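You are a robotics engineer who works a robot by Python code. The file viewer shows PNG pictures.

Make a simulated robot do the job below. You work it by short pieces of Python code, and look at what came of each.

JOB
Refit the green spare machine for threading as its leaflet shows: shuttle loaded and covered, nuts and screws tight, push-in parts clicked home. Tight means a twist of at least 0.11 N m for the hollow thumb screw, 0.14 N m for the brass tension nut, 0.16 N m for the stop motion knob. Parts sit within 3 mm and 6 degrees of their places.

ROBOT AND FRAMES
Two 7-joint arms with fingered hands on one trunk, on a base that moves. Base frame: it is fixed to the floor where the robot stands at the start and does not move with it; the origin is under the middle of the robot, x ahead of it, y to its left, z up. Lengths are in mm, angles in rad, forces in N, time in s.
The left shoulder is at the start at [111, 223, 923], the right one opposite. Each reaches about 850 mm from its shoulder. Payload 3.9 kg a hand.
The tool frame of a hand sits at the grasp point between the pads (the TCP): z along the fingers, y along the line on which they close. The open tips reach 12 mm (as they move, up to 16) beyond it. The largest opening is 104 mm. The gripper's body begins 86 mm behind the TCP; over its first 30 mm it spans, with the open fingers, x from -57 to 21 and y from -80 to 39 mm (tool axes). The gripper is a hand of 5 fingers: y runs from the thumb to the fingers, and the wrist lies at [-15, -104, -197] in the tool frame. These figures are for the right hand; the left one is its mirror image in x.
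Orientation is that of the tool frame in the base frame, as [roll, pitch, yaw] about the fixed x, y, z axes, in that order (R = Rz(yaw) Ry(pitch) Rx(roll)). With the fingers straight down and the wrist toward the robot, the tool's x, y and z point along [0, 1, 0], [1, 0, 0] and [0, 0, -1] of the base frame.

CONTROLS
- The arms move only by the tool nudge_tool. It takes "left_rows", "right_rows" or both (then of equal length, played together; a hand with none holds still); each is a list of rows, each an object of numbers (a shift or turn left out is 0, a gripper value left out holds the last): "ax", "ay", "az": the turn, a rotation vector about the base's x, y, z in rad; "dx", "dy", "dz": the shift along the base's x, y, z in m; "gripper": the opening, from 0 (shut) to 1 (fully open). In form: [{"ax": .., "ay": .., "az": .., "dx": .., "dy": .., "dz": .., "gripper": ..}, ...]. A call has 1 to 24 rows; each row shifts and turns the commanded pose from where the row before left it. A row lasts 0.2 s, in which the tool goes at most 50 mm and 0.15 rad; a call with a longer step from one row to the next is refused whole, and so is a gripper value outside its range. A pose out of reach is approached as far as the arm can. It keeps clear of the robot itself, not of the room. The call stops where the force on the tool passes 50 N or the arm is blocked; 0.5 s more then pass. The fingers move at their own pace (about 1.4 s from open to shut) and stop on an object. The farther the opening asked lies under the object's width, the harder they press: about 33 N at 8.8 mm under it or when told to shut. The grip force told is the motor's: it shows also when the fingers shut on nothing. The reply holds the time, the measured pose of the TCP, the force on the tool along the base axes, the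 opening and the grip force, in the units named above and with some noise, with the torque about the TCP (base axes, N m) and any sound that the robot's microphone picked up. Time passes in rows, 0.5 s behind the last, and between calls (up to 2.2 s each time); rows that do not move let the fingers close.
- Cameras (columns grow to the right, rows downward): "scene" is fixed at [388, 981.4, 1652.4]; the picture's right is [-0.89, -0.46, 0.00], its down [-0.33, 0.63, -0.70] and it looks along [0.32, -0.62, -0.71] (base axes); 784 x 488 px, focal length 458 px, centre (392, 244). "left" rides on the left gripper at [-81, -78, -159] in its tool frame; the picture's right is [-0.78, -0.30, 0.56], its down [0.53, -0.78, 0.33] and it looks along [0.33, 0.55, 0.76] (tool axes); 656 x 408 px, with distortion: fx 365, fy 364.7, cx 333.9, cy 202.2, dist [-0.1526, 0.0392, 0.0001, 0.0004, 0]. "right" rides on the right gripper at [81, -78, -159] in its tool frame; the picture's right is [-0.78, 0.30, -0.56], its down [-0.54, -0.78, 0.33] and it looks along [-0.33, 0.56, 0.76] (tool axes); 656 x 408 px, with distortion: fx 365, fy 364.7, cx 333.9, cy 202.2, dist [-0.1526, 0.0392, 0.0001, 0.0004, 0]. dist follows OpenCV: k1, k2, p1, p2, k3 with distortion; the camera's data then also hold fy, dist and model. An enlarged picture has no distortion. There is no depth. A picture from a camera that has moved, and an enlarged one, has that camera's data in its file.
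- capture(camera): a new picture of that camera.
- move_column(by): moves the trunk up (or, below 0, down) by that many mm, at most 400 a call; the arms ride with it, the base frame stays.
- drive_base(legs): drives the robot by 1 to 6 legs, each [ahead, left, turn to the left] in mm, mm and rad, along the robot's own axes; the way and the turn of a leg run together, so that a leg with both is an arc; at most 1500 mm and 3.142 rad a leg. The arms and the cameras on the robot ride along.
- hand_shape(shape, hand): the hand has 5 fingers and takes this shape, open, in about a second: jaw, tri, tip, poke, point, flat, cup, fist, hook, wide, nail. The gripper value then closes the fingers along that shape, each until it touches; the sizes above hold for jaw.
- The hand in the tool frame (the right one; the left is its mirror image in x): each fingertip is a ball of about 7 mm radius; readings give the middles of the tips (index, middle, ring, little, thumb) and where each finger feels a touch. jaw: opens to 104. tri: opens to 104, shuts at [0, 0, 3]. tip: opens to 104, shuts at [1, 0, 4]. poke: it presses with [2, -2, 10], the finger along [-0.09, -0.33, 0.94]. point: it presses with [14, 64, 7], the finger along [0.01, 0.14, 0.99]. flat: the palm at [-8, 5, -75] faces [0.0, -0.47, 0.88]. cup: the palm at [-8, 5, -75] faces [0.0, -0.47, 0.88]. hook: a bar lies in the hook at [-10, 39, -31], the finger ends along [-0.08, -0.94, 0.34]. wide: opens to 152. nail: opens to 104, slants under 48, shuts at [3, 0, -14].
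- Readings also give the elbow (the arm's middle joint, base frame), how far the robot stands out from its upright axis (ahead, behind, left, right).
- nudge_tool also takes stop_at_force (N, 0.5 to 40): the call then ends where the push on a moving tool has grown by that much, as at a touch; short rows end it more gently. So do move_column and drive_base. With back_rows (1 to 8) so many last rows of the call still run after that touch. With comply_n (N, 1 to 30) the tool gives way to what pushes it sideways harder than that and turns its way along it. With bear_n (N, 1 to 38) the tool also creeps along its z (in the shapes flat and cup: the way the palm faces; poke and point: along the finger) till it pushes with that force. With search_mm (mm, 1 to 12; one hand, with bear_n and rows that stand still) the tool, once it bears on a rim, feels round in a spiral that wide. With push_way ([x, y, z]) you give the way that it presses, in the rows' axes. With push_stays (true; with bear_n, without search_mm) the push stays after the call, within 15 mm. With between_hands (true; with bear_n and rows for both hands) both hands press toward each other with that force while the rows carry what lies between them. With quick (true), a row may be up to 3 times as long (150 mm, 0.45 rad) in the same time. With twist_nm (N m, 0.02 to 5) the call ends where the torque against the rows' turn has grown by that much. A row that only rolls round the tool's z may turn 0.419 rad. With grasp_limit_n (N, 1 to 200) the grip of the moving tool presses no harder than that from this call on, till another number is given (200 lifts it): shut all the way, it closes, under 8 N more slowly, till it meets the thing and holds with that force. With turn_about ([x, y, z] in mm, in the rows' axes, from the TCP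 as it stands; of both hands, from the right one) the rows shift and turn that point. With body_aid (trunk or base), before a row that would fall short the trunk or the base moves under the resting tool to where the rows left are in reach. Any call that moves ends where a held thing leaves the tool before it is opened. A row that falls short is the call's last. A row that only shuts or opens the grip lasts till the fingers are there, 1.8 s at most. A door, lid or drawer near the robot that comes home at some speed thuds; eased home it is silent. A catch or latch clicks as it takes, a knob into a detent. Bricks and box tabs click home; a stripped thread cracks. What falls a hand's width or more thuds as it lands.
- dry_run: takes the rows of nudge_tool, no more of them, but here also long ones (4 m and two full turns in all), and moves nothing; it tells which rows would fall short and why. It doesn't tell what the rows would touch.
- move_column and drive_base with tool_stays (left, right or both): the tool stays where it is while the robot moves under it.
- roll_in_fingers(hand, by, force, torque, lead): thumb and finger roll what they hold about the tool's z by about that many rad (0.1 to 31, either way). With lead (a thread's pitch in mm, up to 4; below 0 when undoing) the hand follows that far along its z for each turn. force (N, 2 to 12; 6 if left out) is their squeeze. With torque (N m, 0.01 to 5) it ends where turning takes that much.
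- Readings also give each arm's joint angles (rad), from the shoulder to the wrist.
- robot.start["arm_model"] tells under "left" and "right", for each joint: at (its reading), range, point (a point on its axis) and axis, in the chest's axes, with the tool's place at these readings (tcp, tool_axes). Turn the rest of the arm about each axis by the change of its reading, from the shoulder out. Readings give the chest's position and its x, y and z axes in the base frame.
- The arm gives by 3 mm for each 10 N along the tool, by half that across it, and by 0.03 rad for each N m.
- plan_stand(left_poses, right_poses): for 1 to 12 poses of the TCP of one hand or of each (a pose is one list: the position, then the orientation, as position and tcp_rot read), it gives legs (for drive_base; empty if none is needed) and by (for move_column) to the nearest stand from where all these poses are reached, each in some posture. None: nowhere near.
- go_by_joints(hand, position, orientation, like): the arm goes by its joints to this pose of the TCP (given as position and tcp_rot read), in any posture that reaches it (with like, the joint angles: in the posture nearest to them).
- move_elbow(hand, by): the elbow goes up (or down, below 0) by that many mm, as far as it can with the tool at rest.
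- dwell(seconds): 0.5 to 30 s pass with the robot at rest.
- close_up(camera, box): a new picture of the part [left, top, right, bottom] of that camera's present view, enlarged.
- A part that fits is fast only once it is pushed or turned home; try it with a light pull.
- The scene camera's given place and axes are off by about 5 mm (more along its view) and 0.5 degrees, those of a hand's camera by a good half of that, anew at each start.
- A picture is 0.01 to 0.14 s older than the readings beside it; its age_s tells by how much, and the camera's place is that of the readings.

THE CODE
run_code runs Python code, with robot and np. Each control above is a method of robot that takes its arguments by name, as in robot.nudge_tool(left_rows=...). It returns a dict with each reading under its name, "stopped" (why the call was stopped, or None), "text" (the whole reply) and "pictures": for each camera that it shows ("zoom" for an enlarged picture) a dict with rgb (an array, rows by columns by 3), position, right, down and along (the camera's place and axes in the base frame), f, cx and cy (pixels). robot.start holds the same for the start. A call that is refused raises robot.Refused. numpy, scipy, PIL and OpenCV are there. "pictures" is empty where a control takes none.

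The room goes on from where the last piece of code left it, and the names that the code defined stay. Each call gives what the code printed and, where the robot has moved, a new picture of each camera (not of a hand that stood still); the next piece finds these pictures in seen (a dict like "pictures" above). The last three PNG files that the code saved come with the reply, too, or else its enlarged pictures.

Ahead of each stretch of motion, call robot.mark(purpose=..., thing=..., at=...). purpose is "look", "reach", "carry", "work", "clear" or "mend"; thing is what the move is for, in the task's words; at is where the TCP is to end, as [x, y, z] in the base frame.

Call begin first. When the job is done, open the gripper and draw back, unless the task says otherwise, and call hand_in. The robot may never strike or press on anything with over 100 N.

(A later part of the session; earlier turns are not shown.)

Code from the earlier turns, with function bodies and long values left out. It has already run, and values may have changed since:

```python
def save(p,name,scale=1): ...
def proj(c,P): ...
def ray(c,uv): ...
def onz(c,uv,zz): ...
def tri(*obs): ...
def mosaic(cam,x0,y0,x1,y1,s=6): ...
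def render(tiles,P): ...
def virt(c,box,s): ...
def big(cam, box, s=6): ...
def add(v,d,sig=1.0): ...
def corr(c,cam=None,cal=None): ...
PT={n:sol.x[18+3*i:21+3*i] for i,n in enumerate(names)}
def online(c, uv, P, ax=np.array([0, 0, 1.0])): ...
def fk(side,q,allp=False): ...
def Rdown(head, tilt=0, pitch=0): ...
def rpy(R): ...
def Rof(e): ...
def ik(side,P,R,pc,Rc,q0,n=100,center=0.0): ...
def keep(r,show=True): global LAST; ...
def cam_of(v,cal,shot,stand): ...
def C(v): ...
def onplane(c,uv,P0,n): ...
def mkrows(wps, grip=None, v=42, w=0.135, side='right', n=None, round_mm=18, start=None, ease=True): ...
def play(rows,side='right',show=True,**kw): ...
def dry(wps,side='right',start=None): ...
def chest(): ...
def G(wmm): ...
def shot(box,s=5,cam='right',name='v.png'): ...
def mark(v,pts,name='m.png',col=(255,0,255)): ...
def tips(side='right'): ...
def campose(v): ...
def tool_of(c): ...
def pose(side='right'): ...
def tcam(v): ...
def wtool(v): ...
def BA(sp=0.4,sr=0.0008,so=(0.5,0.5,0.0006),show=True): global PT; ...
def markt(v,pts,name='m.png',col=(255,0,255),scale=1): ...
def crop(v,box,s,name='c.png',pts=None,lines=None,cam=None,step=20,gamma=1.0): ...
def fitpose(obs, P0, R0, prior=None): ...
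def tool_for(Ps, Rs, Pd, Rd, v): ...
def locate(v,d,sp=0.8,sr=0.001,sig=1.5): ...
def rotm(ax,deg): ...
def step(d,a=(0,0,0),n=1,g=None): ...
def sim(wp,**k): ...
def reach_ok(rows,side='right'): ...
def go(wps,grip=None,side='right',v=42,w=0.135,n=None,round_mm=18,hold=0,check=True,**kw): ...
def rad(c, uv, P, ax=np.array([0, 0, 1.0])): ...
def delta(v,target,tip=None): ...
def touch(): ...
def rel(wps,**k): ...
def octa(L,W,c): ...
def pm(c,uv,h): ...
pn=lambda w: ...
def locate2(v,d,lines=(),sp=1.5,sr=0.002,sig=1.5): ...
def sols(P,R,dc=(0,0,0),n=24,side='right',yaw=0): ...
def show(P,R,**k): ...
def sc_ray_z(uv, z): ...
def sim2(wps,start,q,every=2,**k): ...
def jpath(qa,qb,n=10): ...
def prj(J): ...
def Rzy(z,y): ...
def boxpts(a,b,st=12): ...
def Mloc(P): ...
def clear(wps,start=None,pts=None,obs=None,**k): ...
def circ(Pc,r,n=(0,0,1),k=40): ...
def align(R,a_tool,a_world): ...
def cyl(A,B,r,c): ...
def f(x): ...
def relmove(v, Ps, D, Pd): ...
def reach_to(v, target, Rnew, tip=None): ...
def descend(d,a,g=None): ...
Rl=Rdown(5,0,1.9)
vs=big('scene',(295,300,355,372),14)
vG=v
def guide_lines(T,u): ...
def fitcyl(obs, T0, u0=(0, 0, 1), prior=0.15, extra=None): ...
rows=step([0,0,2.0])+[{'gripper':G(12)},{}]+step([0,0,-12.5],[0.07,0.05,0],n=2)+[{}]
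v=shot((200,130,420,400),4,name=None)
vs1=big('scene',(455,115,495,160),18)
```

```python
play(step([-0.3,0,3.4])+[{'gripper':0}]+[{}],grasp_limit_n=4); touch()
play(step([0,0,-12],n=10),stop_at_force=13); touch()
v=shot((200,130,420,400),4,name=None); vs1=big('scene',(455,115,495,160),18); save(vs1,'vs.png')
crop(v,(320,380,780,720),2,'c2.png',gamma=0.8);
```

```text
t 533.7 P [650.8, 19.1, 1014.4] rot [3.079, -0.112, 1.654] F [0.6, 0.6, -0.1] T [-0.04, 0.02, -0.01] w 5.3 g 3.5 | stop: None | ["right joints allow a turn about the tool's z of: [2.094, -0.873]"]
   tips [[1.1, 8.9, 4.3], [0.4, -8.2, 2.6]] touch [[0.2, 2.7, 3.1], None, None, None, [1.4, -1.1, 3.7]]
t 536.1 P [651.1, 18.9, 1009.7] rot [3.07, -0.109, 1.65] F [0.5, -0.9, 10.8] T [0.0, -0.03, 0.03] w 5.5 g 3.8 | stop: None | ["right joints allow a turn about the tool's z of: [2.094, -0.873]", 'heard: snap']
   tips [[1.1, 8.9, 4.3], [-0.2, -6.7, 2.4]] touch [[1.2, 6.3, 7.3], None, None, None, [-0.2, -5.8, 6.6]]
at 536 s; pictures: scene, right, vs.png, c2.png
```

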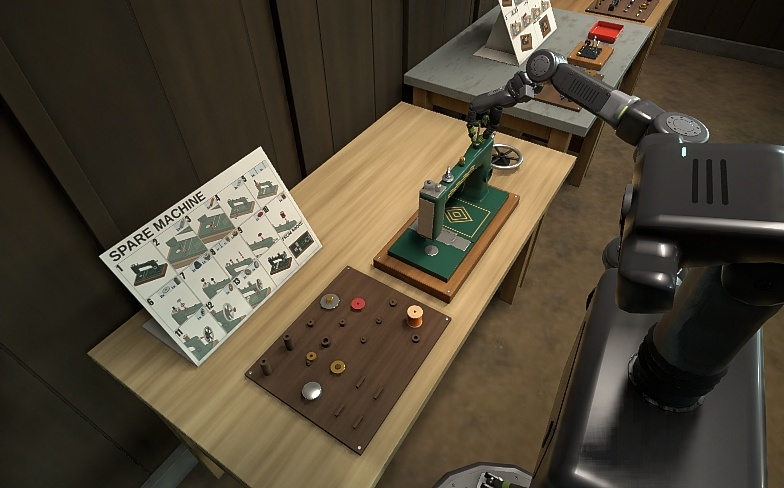

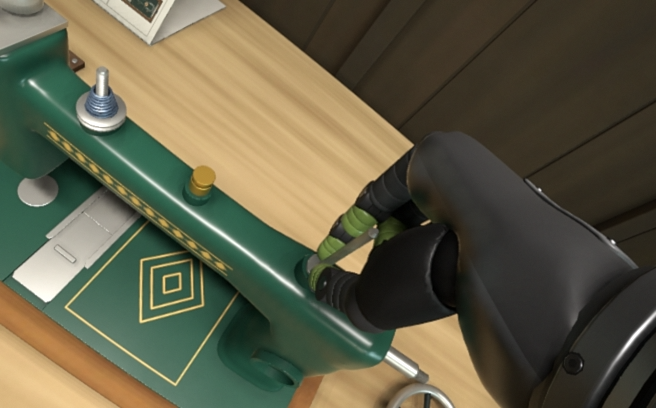

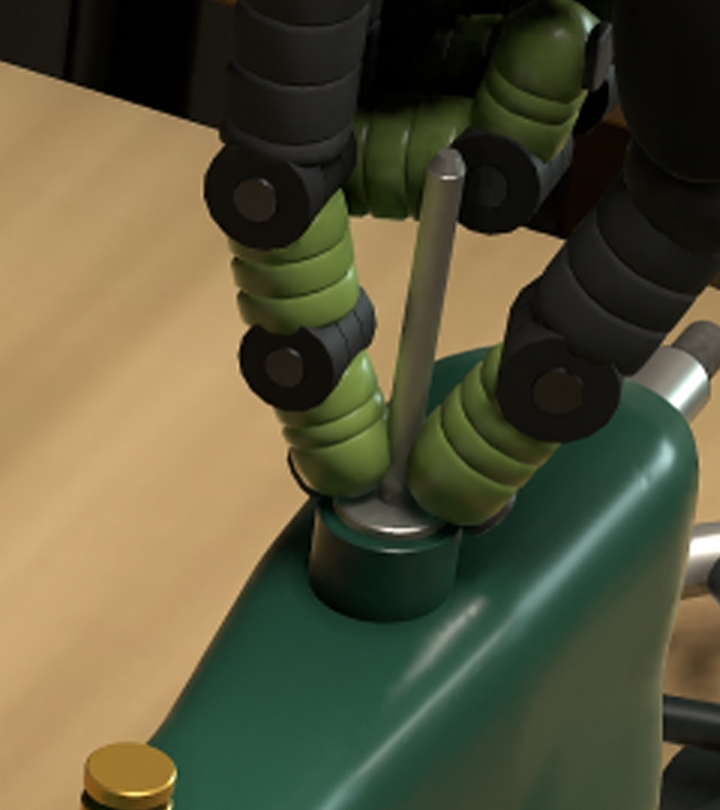

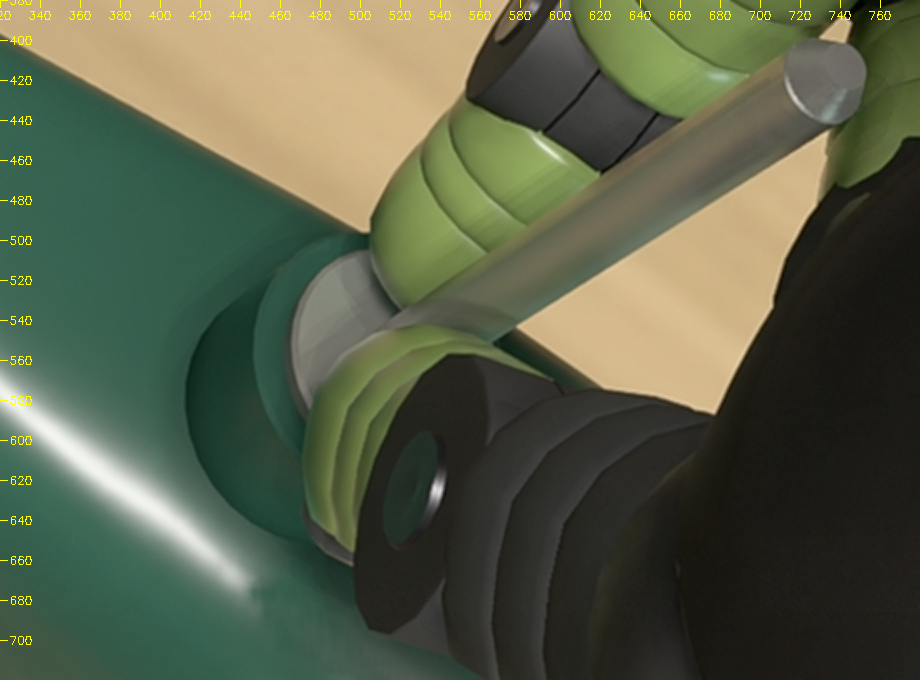

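```python
play(step([0,0,8.4],n=4)+[{}]*2); touch()
vs1=big('scene',(455,115,495,160),18); save(vs1,'vs.png')
```

```text
t 537.4 P [651.7, 18.8, 1010.0] rot [3.078, -0.11, 1.655] F [0.3, 0.1, -0.3] T [0.01, 0.0, 0.02] w 4.9 g 3.5 | stop: None | ["right joints allow a turn about the tool's z of: [2.094, -0.873]"]
   tips [[1.1, 8.9, 4.3], [0.7, -6.5, 1.9]] touch [[1.3, 4.1, 3.7], None, None, None, [0.7, -1.7, 4.0]]
at 537 s; pictures: scene, vs.png
```

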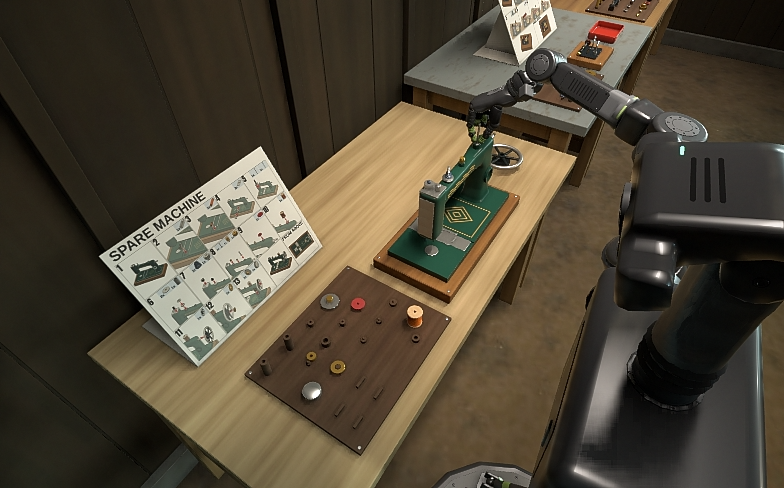

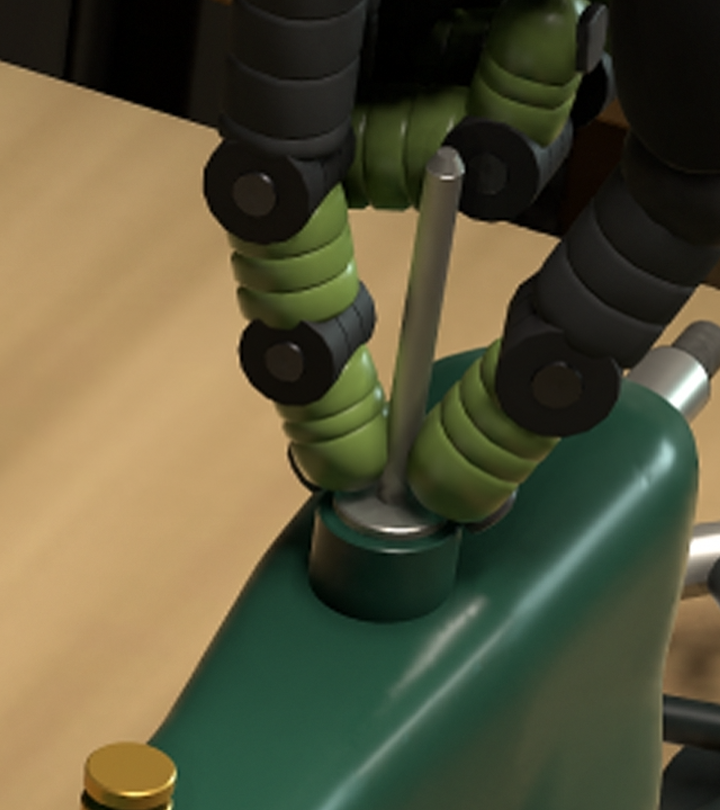

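```python
play(step([0,0,2.0],n=2)+[{}]*2,stop_at_force=3); touch()
vs1=big('scene',(455,115,495,160),18); save(vs1,'vs.png')
```

```text
t 538.4 P [652.5, 19.9, 1011.6] rot [3.078, -0.11, 1.655] F [-0.1, -0.8, -2.1] T [0.06, -0.02, 0.0] w 4.8 g 3.9 | stop: None | ["right joints allow a turn about the tool's z of: [2.094, -0.873]"]
   tips [[1.1, 8.9, 4.3], [0.7, -8.7, 2.0]] touch [[0.0, 3.0, 4.7], None, None, None, [2.0, -1.8, 3.1]]
at 538 s; pictures: scene, vs.png
```

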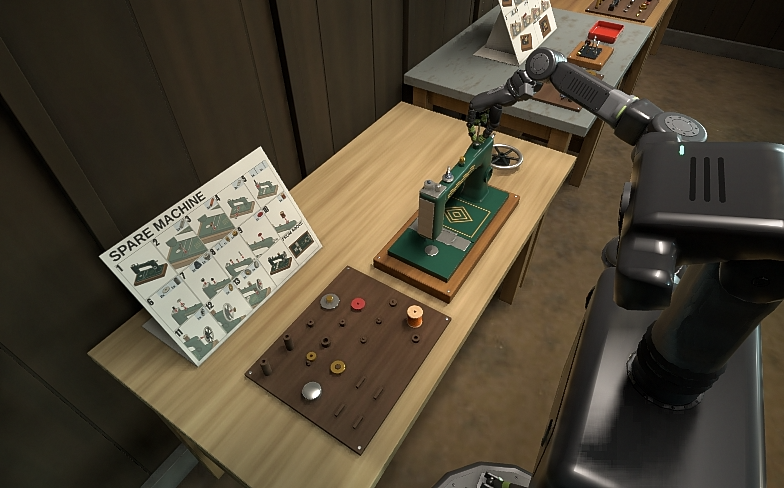

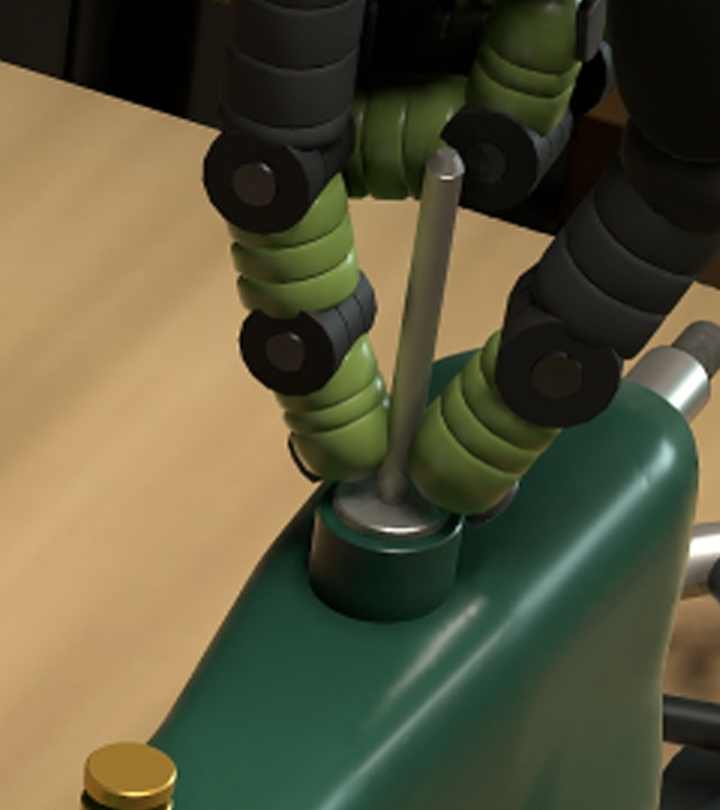

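```python
PT['ptop']=PT['b2']+[0,0,56.5]
P,R=pose()
robot.mark(purpose='clear',thing='spool pin',at=(P+[0,0,62]).round().tolist())
play([{'gripper':G(18)},{}]+step([0,-1,14])+step([0,-1,28])+step([0,0,22]))
robot.mark(purpose='reach',thing='brass tension nut',at=[776,613,783])
wps=[((668,100,1082),Rl),((720,330,1055),None),((772,585,885),Rl),((776.8,613.2,813),Rl)]
clear(wps)
go(wps,grip=[(0.2,G(31))])
v=shot((150,60,420,400),3.5); mark(v,{k:PT[k] for k in ['nut','h1','h2','peg','tbl','wash','gh']})
```

```text
t 540.7 P [651.8, 16.2, 1076.5] rot [3.078, -0.109, 1.652] F [-0.1, -0.8, -0.3] T [-0.01, -0.05, 0.02] w 19.8 g 0.1 | stop: None | ["right joints allow a turn about the tool's z of: [1.745, -0.698]"]
clearance {}
t 545.7 P [777.3, 613.4, 813.8] rot [3.113, 0.001, 1.659] F [-0.5, 0.0, -0.2] T [-0.02, 0.03, 0.04] w 33.1 g 0.1 | stop: None | ["right joints allow a turn about the tool's z of: [2.269, -2.443]"]
  err [-1.2  0.1  2.5] [-0.001  0.004  0.   ] q [1.065, 0.431, -1.274, 1.686, 0.473, -1.335, 1.11] elb [528.3, 318.1, 991.5]
nut [579.4 798.7]; h1 [803.8 494.6]; h2 [514.5 212.9]; peg [508.8 758.3]; tbl [414.1 180.4]; wash [ 424.7 1193.1]; gh [ 978.9 1153.7];
at 546 s; pictures: scene, right, v.png, m.png
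```

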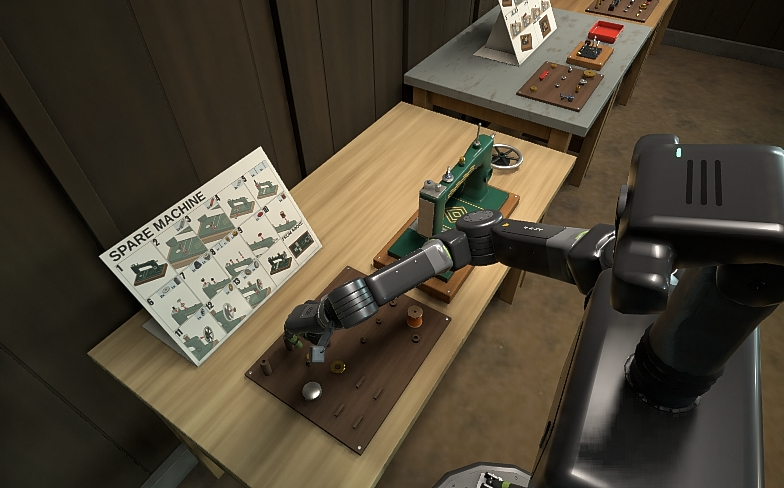

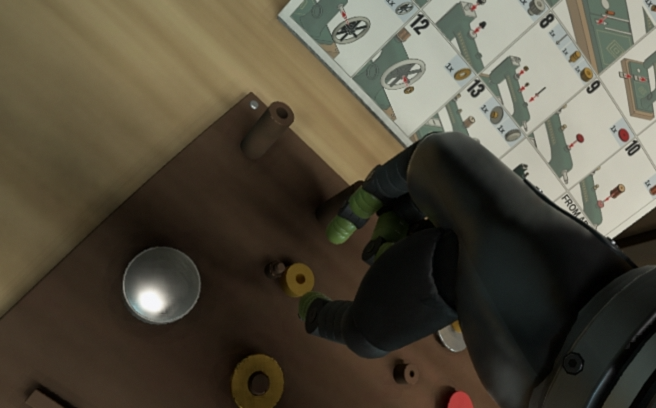

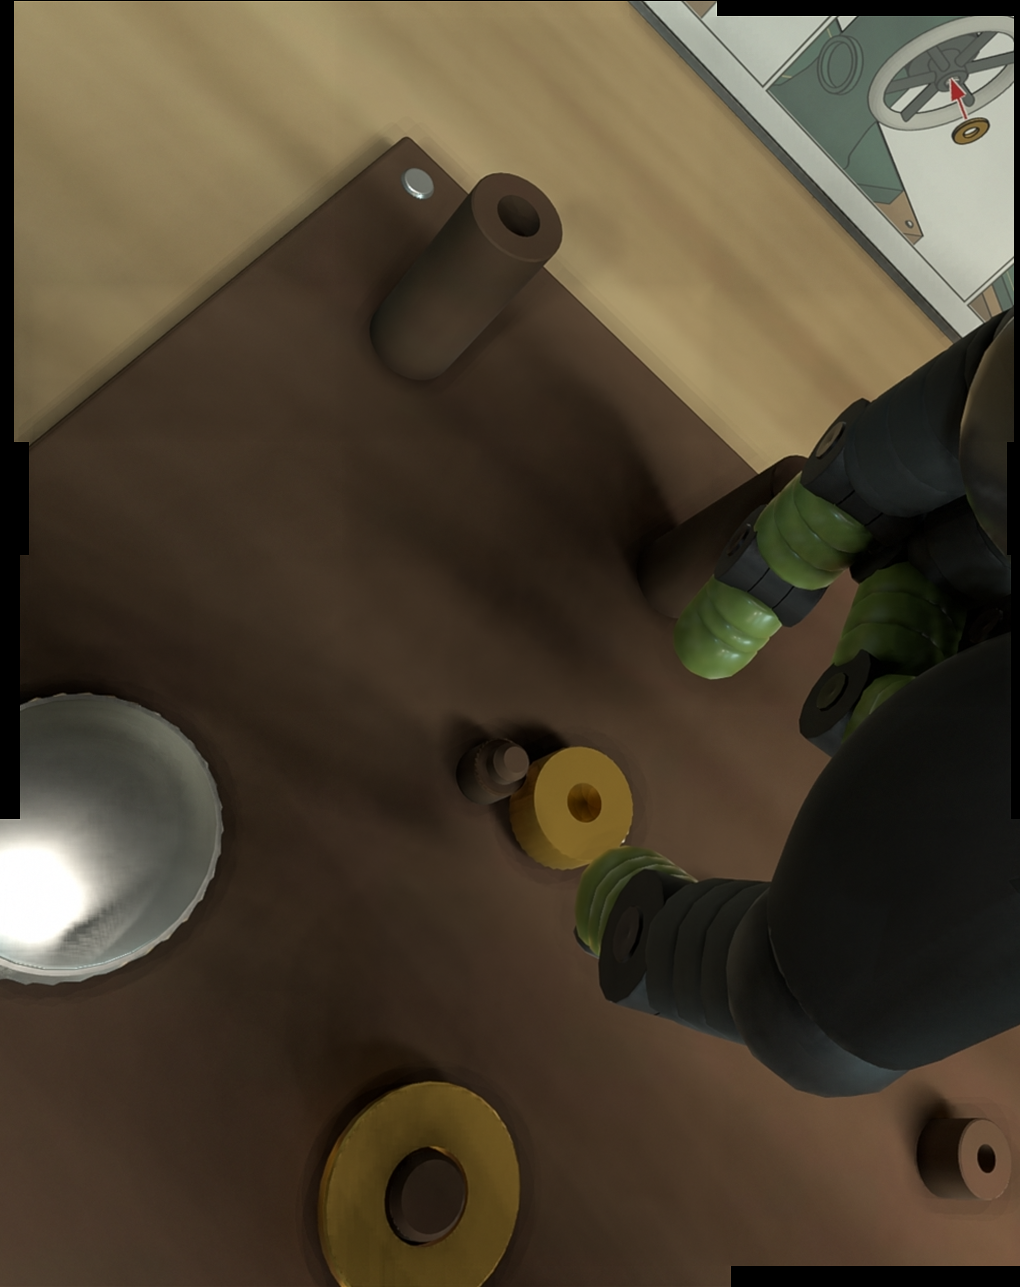

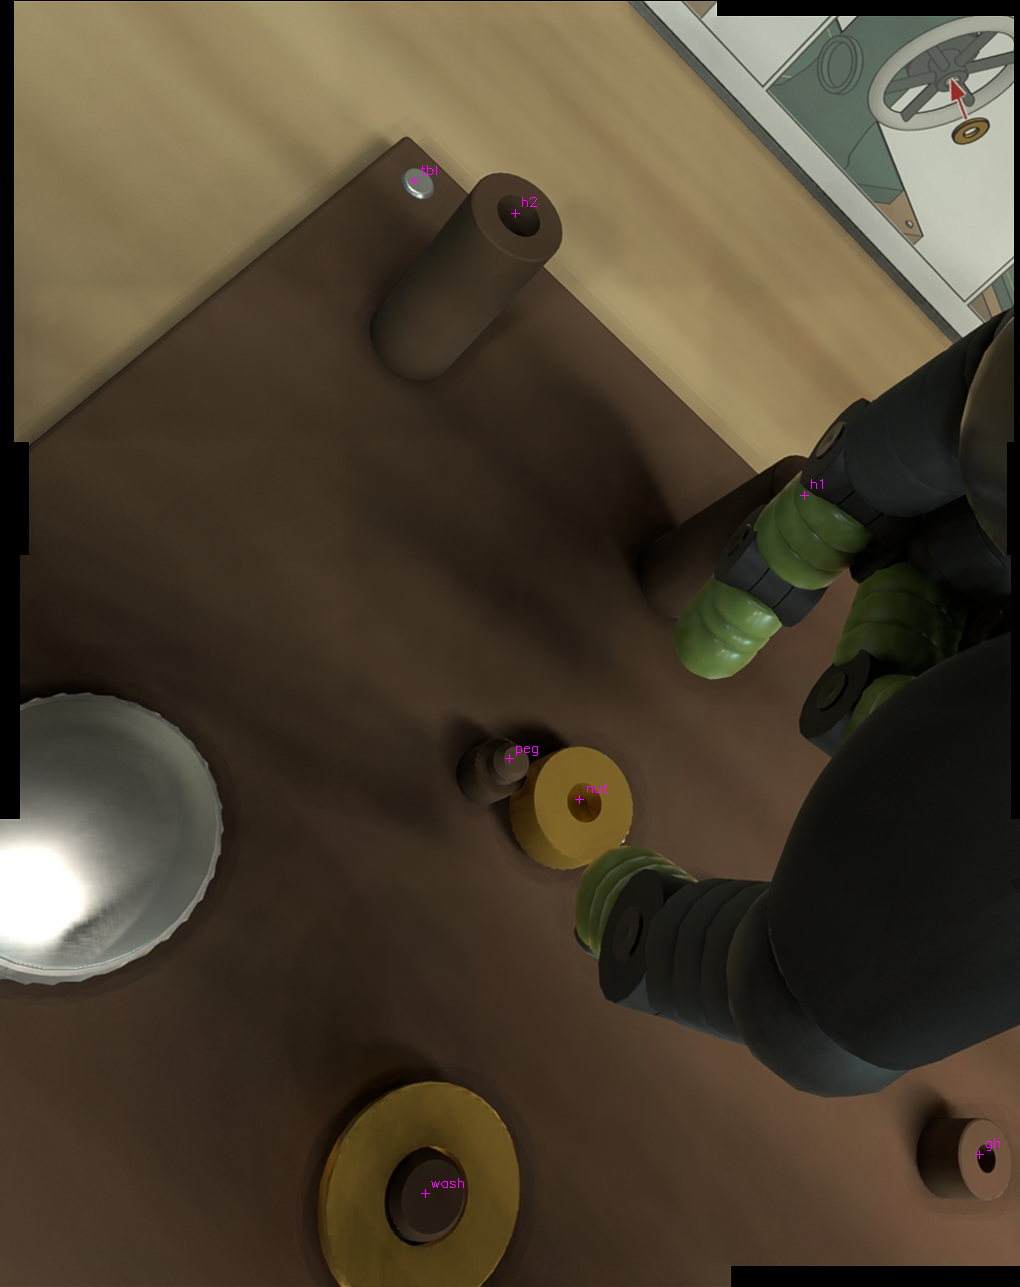

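```python
locate2(v,{'nut':(584.5,802),'h2':(518.5,215.5),'tbl':(418,183),'peg':(513,762),'wash':(430,1194),'gh':(986,1158)},sp=2,sr=0.003)
cr,cs,cg=C(v),C(vs),C(vG); vN=v
obs=[(cr,'p',0,0,[(584.5,802)]),(cs,'p',0,0,[(229,782)]),(cg,'p',0,0,[(135.5,335)]),(cr,'c',0,'R',[(578,746.5),(633,802),(534,800),(587,857)]),(cg,'c',0,'R',[(128,288),(192,343),(76,330),(140,384)]),
     (cr,'c','H','R',[(510.5,818),(565,869),(530,857)]),(cs,'c','H','R',[(240,870),(290,843)]),(cg,'c','H','R',[(125,403),(75,372)])]
T,u,E=fitcyl(obs,PT['nut'],extra={'R':(9.5,0.5),'H':(11,2)})
```

```text
shot [-0.252   0.031   0.1025  0.0019 -0.0025  0.0011] res px [-0.2 -0.7  0.4  0.   0.4  0.2  0.6 -1.2  0.1  2.3 -1.4 -1.2]
T [776.18 613.2  781.95] u [-0.006  0.032  0.999] {'R': 9.62, 'H': 9.63} res [ 0.01 -0.11  0.07 -0.07  0.01  0.04 -0.07 -0.   -0.06 -0.25  0.12  0.02  0.01  0.21 -0.14  0.17  0.15  0.12  0.3  -0.28 -0.24]
at 546 s; pictures: none, as the robot has not moved
```

```python
PT['nut']=T.copy()
d,a=reach_to(v,T*[1,1,0]+[0,-0.1,778.4],Rl,np.array([0.6,-0.6,3.3])); print(d.round(1),a.round(3))
play(descend(d,a)+[{}]+[{'gripper':0}]+[{}]*2,grasp_limit_n=5.5); touch()
v=shot((200,130,420,400),4)
```

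```text
[  0.9  -1.2 -33.3] [-0.002 -0.004 -0.001]
t 548.8 P [776.7, 611.6, 783.3] rot [3.114, -0.001, 1.661] F [-1.4, 0.5, 2.8] T [-0.04, 0.07, 0.0] w 15.3 g 5.7 | stop: None | ["right joints allow a turn about the tool's z of: [2.094, -2.443]"]
   tips [[0.9, 13.3, 4.7], [0.4, -17.7, 2.4]] touch [[0.2, 7.1, 3.6], None, None, None, [2.0, -16.4, 7.2]]
at 549 s; pictures: scene, right, v.png
```

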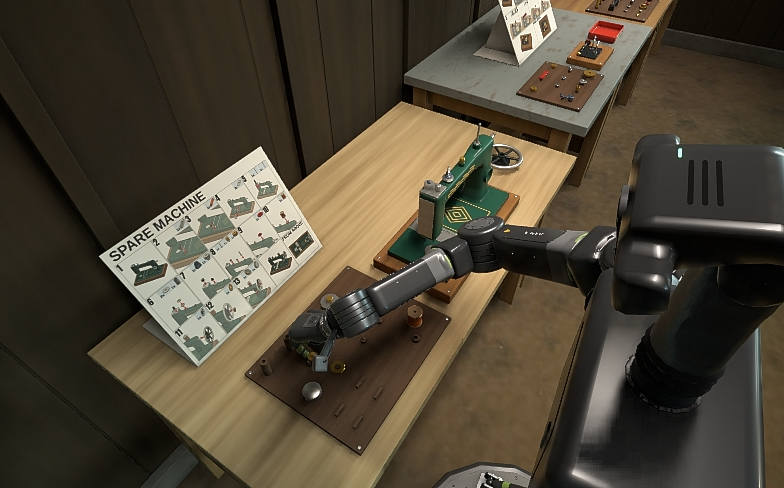

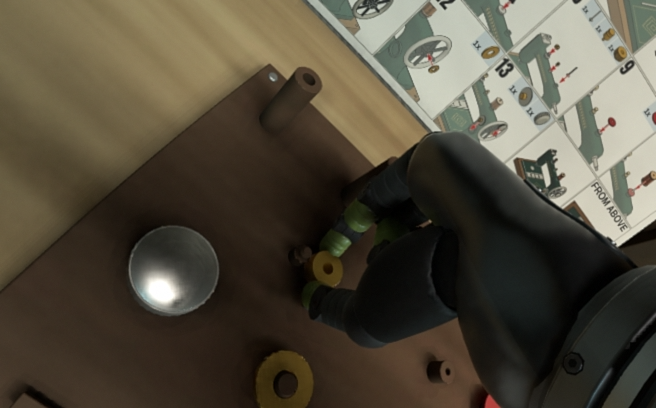

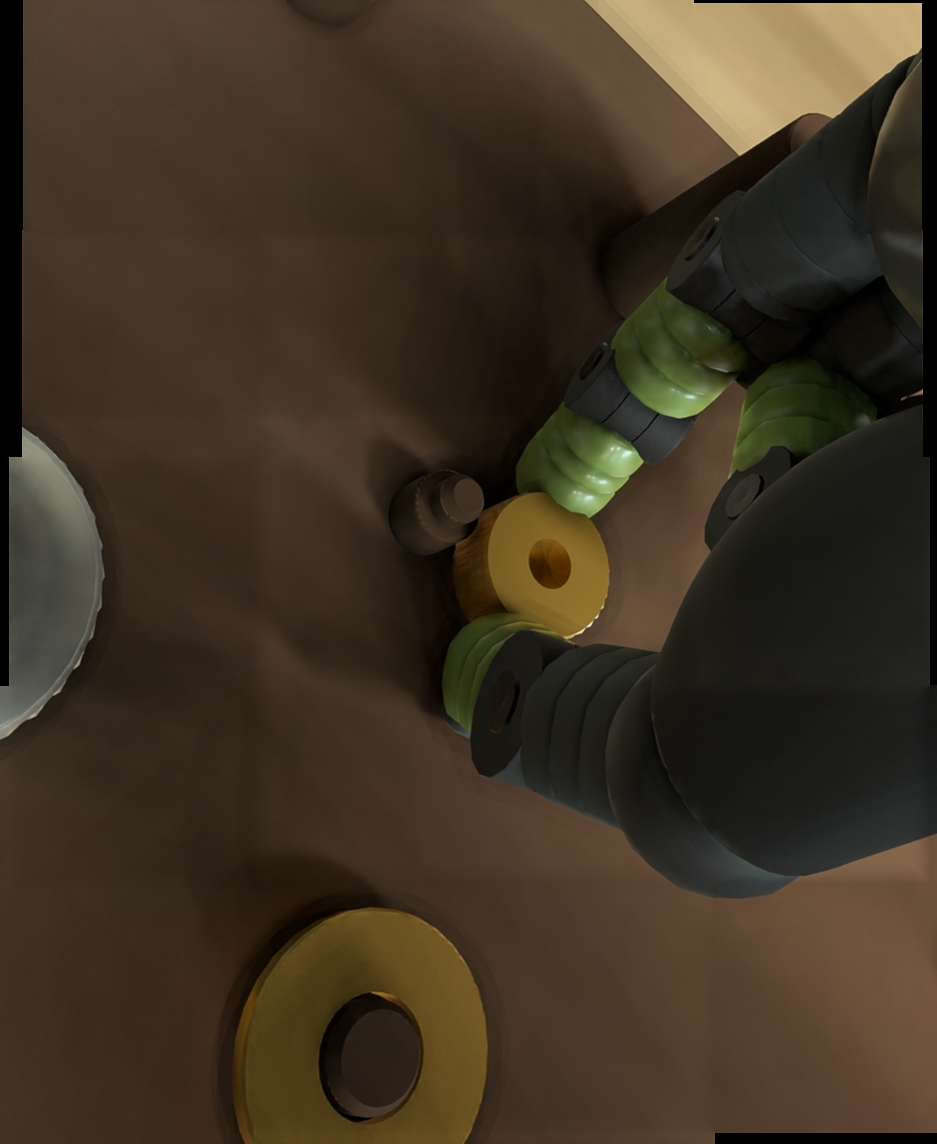

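```python
robot.mark(purpose='carry',thing='brass tension nut',at=[666,171,1030])
play(step([0,0,2.0])+[{}]+step([0,-0.5,4])+step([0,-1,10])); touch()
v=shot((200,130,420,400),4)
```

```text
t 550.1 P [777.2, 610.9, 796.6] rot [3.113, 0.001, 1.659] F [-0.8, -0.5, 0.4] T [-0.01, -0.01, -0.04] w 15.3 g 5.1 | stop: None | ["right joints allow a turn about the tool's z of: [2.269, -2.443]"]
   tips [[0.9, 13.3, 4.7], [0.4, -17.7, 2.4]] touch [[-0.2, 7.7, 3.9], None, None, None, [1.5, -11.3, 2.8]]
at 550 s; pictures: scene, right, v.png
```

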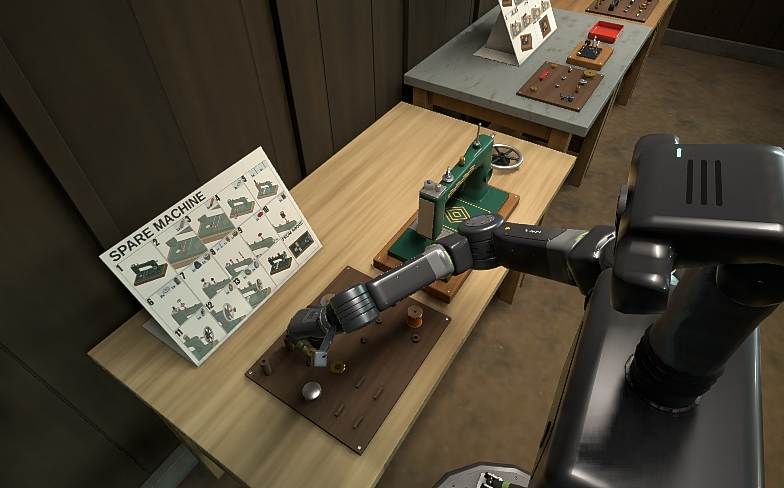

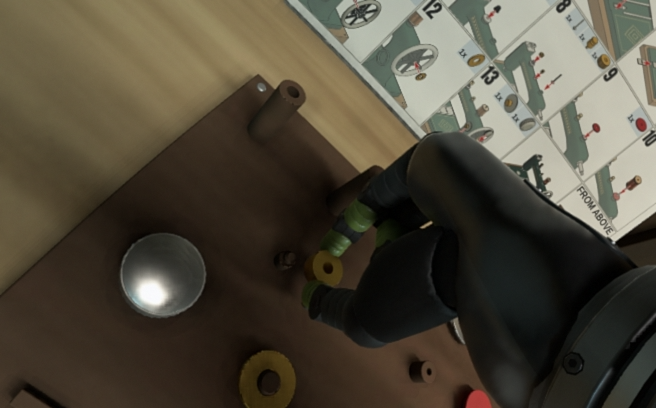

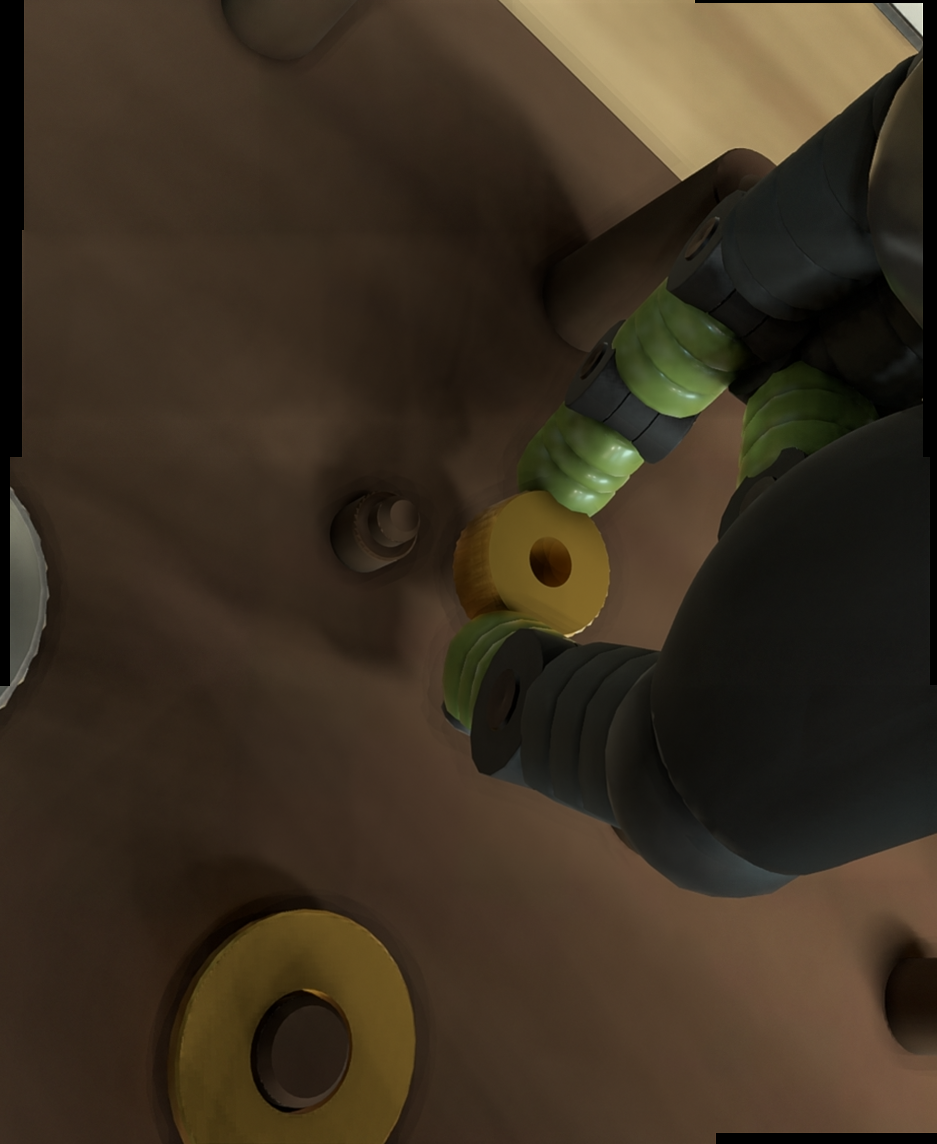

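```python
wps=[((772,595,870),None),((700,360,1052),None),((673,230,1062),None),((668,177,1054),None),((668,171.3,1038.5),Rl)]
clear(wps)
go(wps,round_mm=14); touch()
v=shot((120,60,420,400),4); mark(v,{k:PT[k] for k in ['stud','gtop','ptop','df','dl','dr','gfl','hfr','hbr','hfl','pt']})
vs1=big('scene',(428,150,468,190),18); save(vs1,'vs.png')
```

```text
clearance {'stud': (34.6, array([ 668.,  171., 1038.]), array([ -3., -10., -18.]))}
t 554.2 P [668.2, 171.7, 1037.3] rot [3.102, 0.008, 1.651] F [-0.5, 0.5, -0.4] T [0.04, 0.0, 0.01] w 15.3 g 5.4 | stop: None | ["right joints allow a turn about the tool's z of: [1.396, -1.571]"]
  err [ 1.   1.1 -0.2] [-0.007 -0.008 -0.008] q [1.107, 1.644, -0.826, 1.82, 1.574, -1.101, 0.127] elb [265.2, 110.2, 1164.2]
   tips [[0.9, 13.3, 4.7], [0.4, -17.7, 2.4]] touch [[-0.6, 8.4, 3.6], None, None, None, [1.5, -10.3, 2.9]]
stud [858.7 922.2]; gtop [1114.5 1210.3]; df [ 556.8 1456.9]; dl [ 547.6 1198.6]; dr [ 760.  1354.8]; gfl [ 284.7 1442.6]; hfr [449.1 850.2]; hbr [630.6 628.3]; hfl [173.2 636.5]; pt [514.4 526.7];
at 554 s; pictures: scene, right, v.png, m.png, vs.png
```

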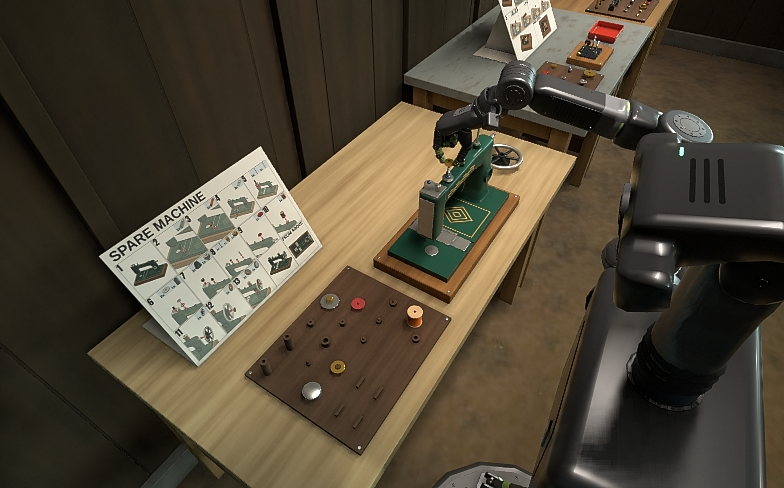

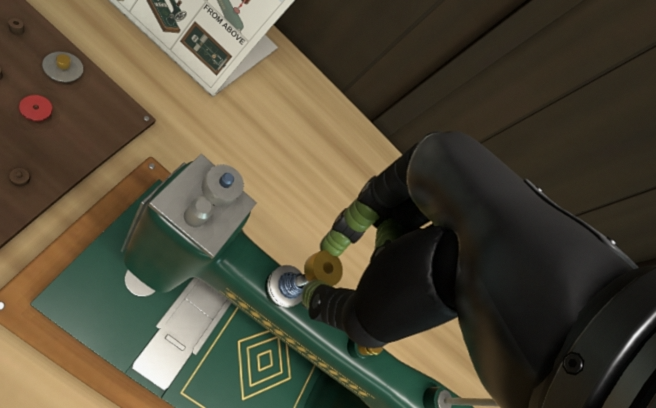

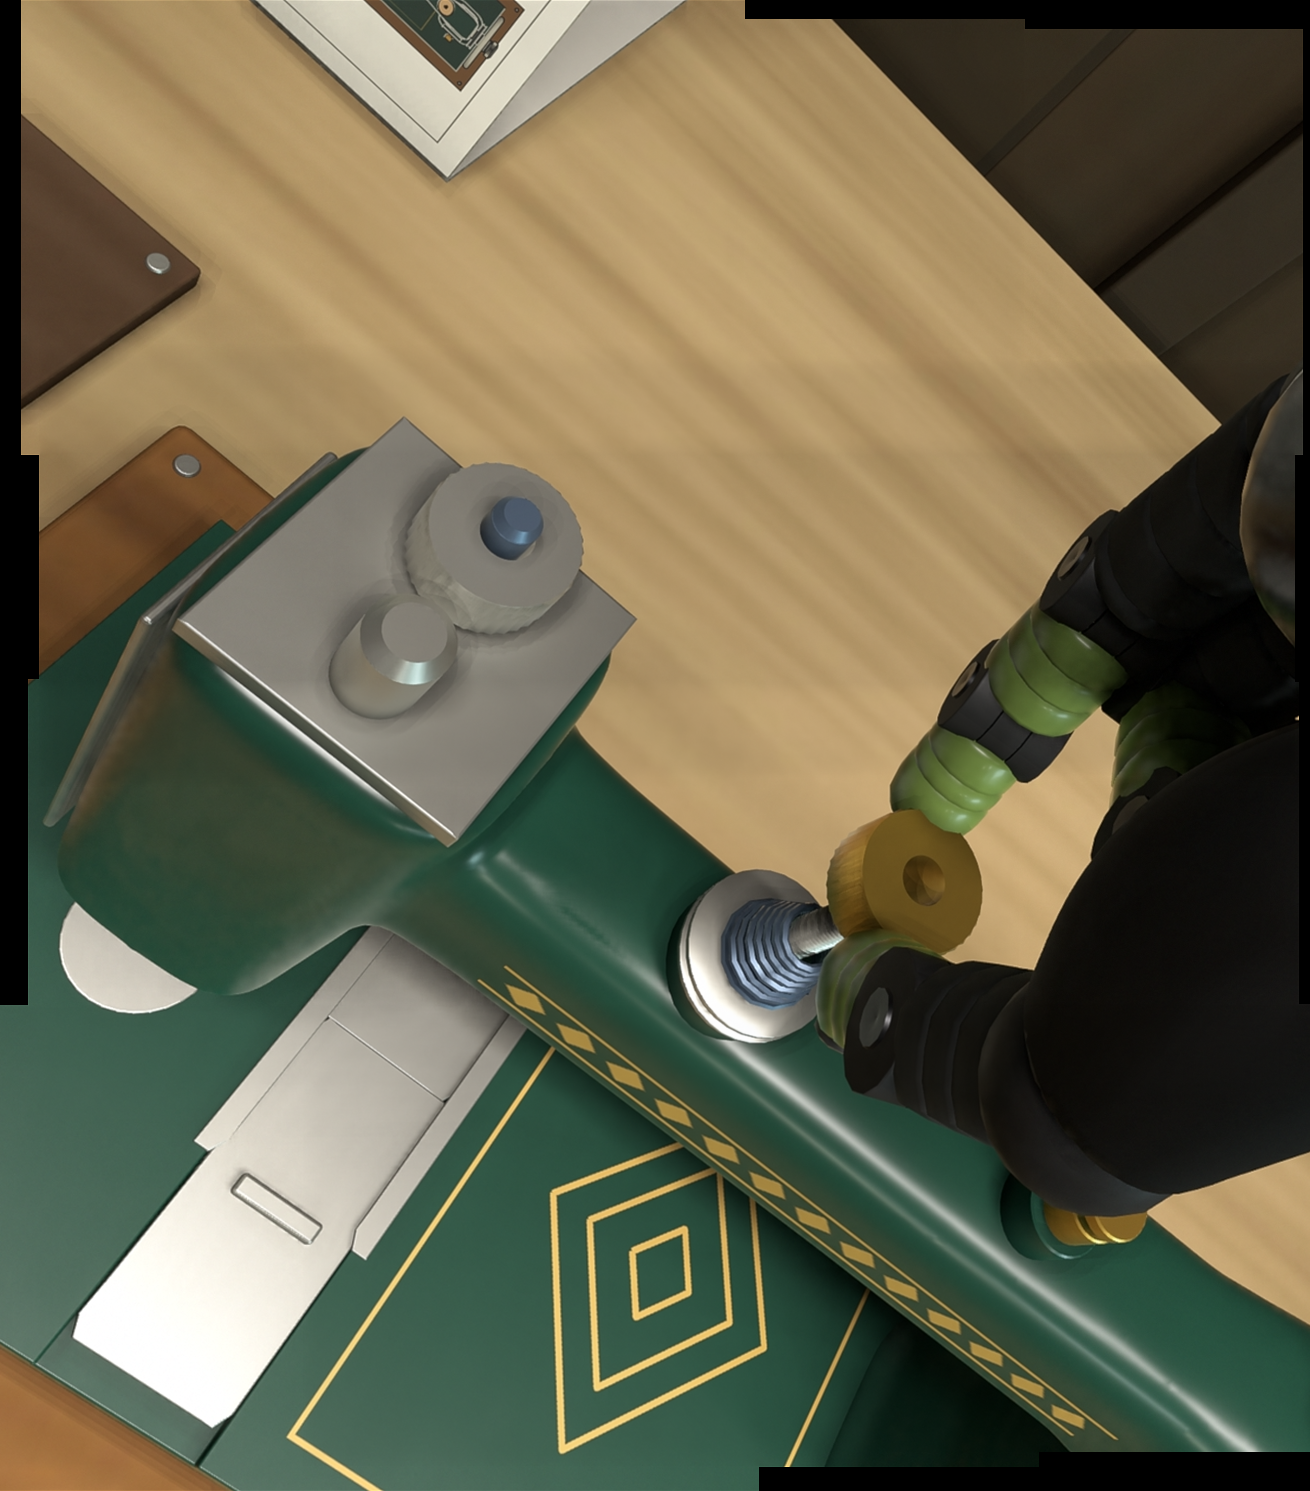

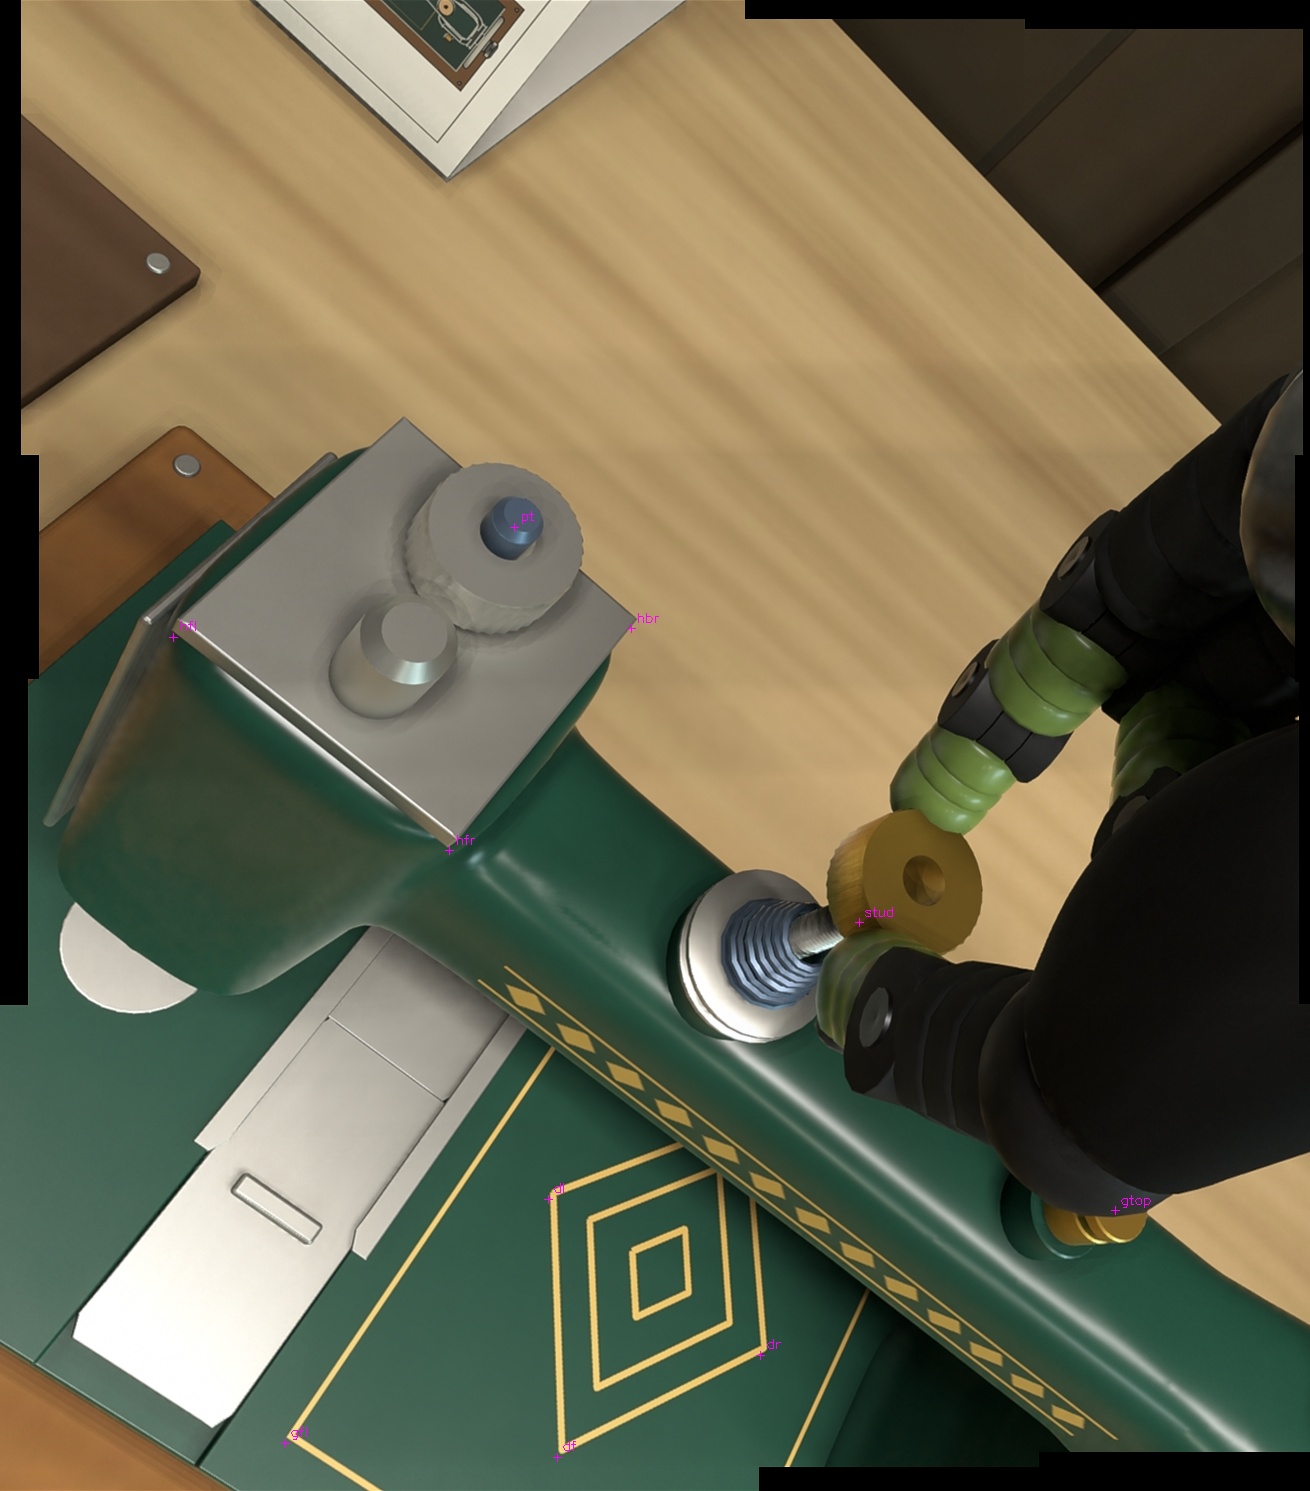

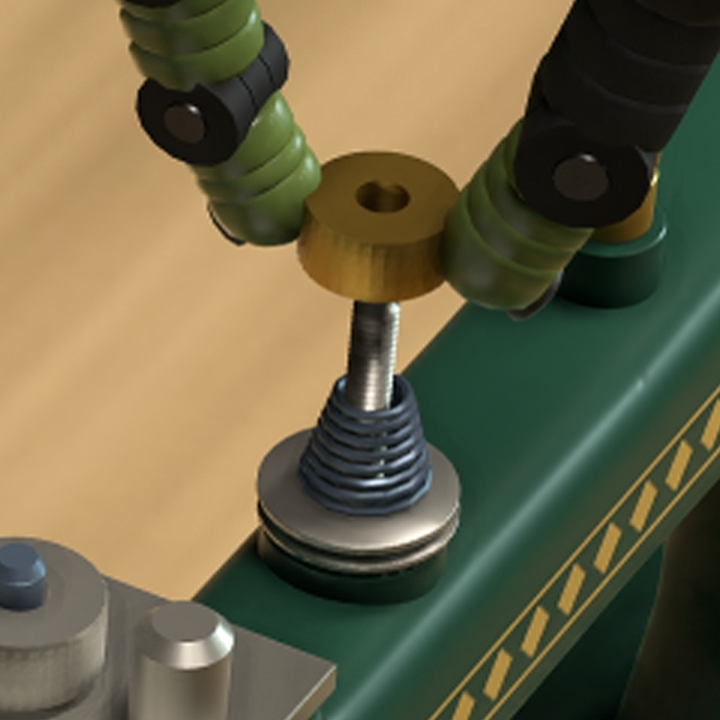

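```python
locate2(v,{'hfr':(457,840),'hbr':(635.5,619),'hfl':(181,621),'hbl':(404,417),'df':(562,1450),'dl':(553,1193),'dr':(764,1349),'gfl':(291,1437),'tbr':(158,262),'sbl':(187,464)},sp=2,sr=0.003)
cr,cs=C(v),C(vs1)
S=np.array([666.3,171.3,1021.1])
L=[circ(S,3,[0,0,1]),circ(S-[0,0,14],3,[0,0,1]),circ(S-[0,0,28.3],13,[0,0,1])]
crop(v,(760,780,1000,1000),4,'c2.png',gamma=0.7,lines=L); crop(vs1,(280,130,480,430),4,'c1.png',lines=L);
```

```text
shot [-0.8019  1.6652  0.0216  0.0006 -0.0011  0.0001] res px [-0.1 -1.7  2.1 -1.   0.6  3.  -2.1 -0.3 -0.2  0.8 -0.6 -0.2  0.7  0.5 -0.9 -1.2  0.3  0.  -0.  -0.2]
at 554 s; pictures: c2.png, c1.png
```

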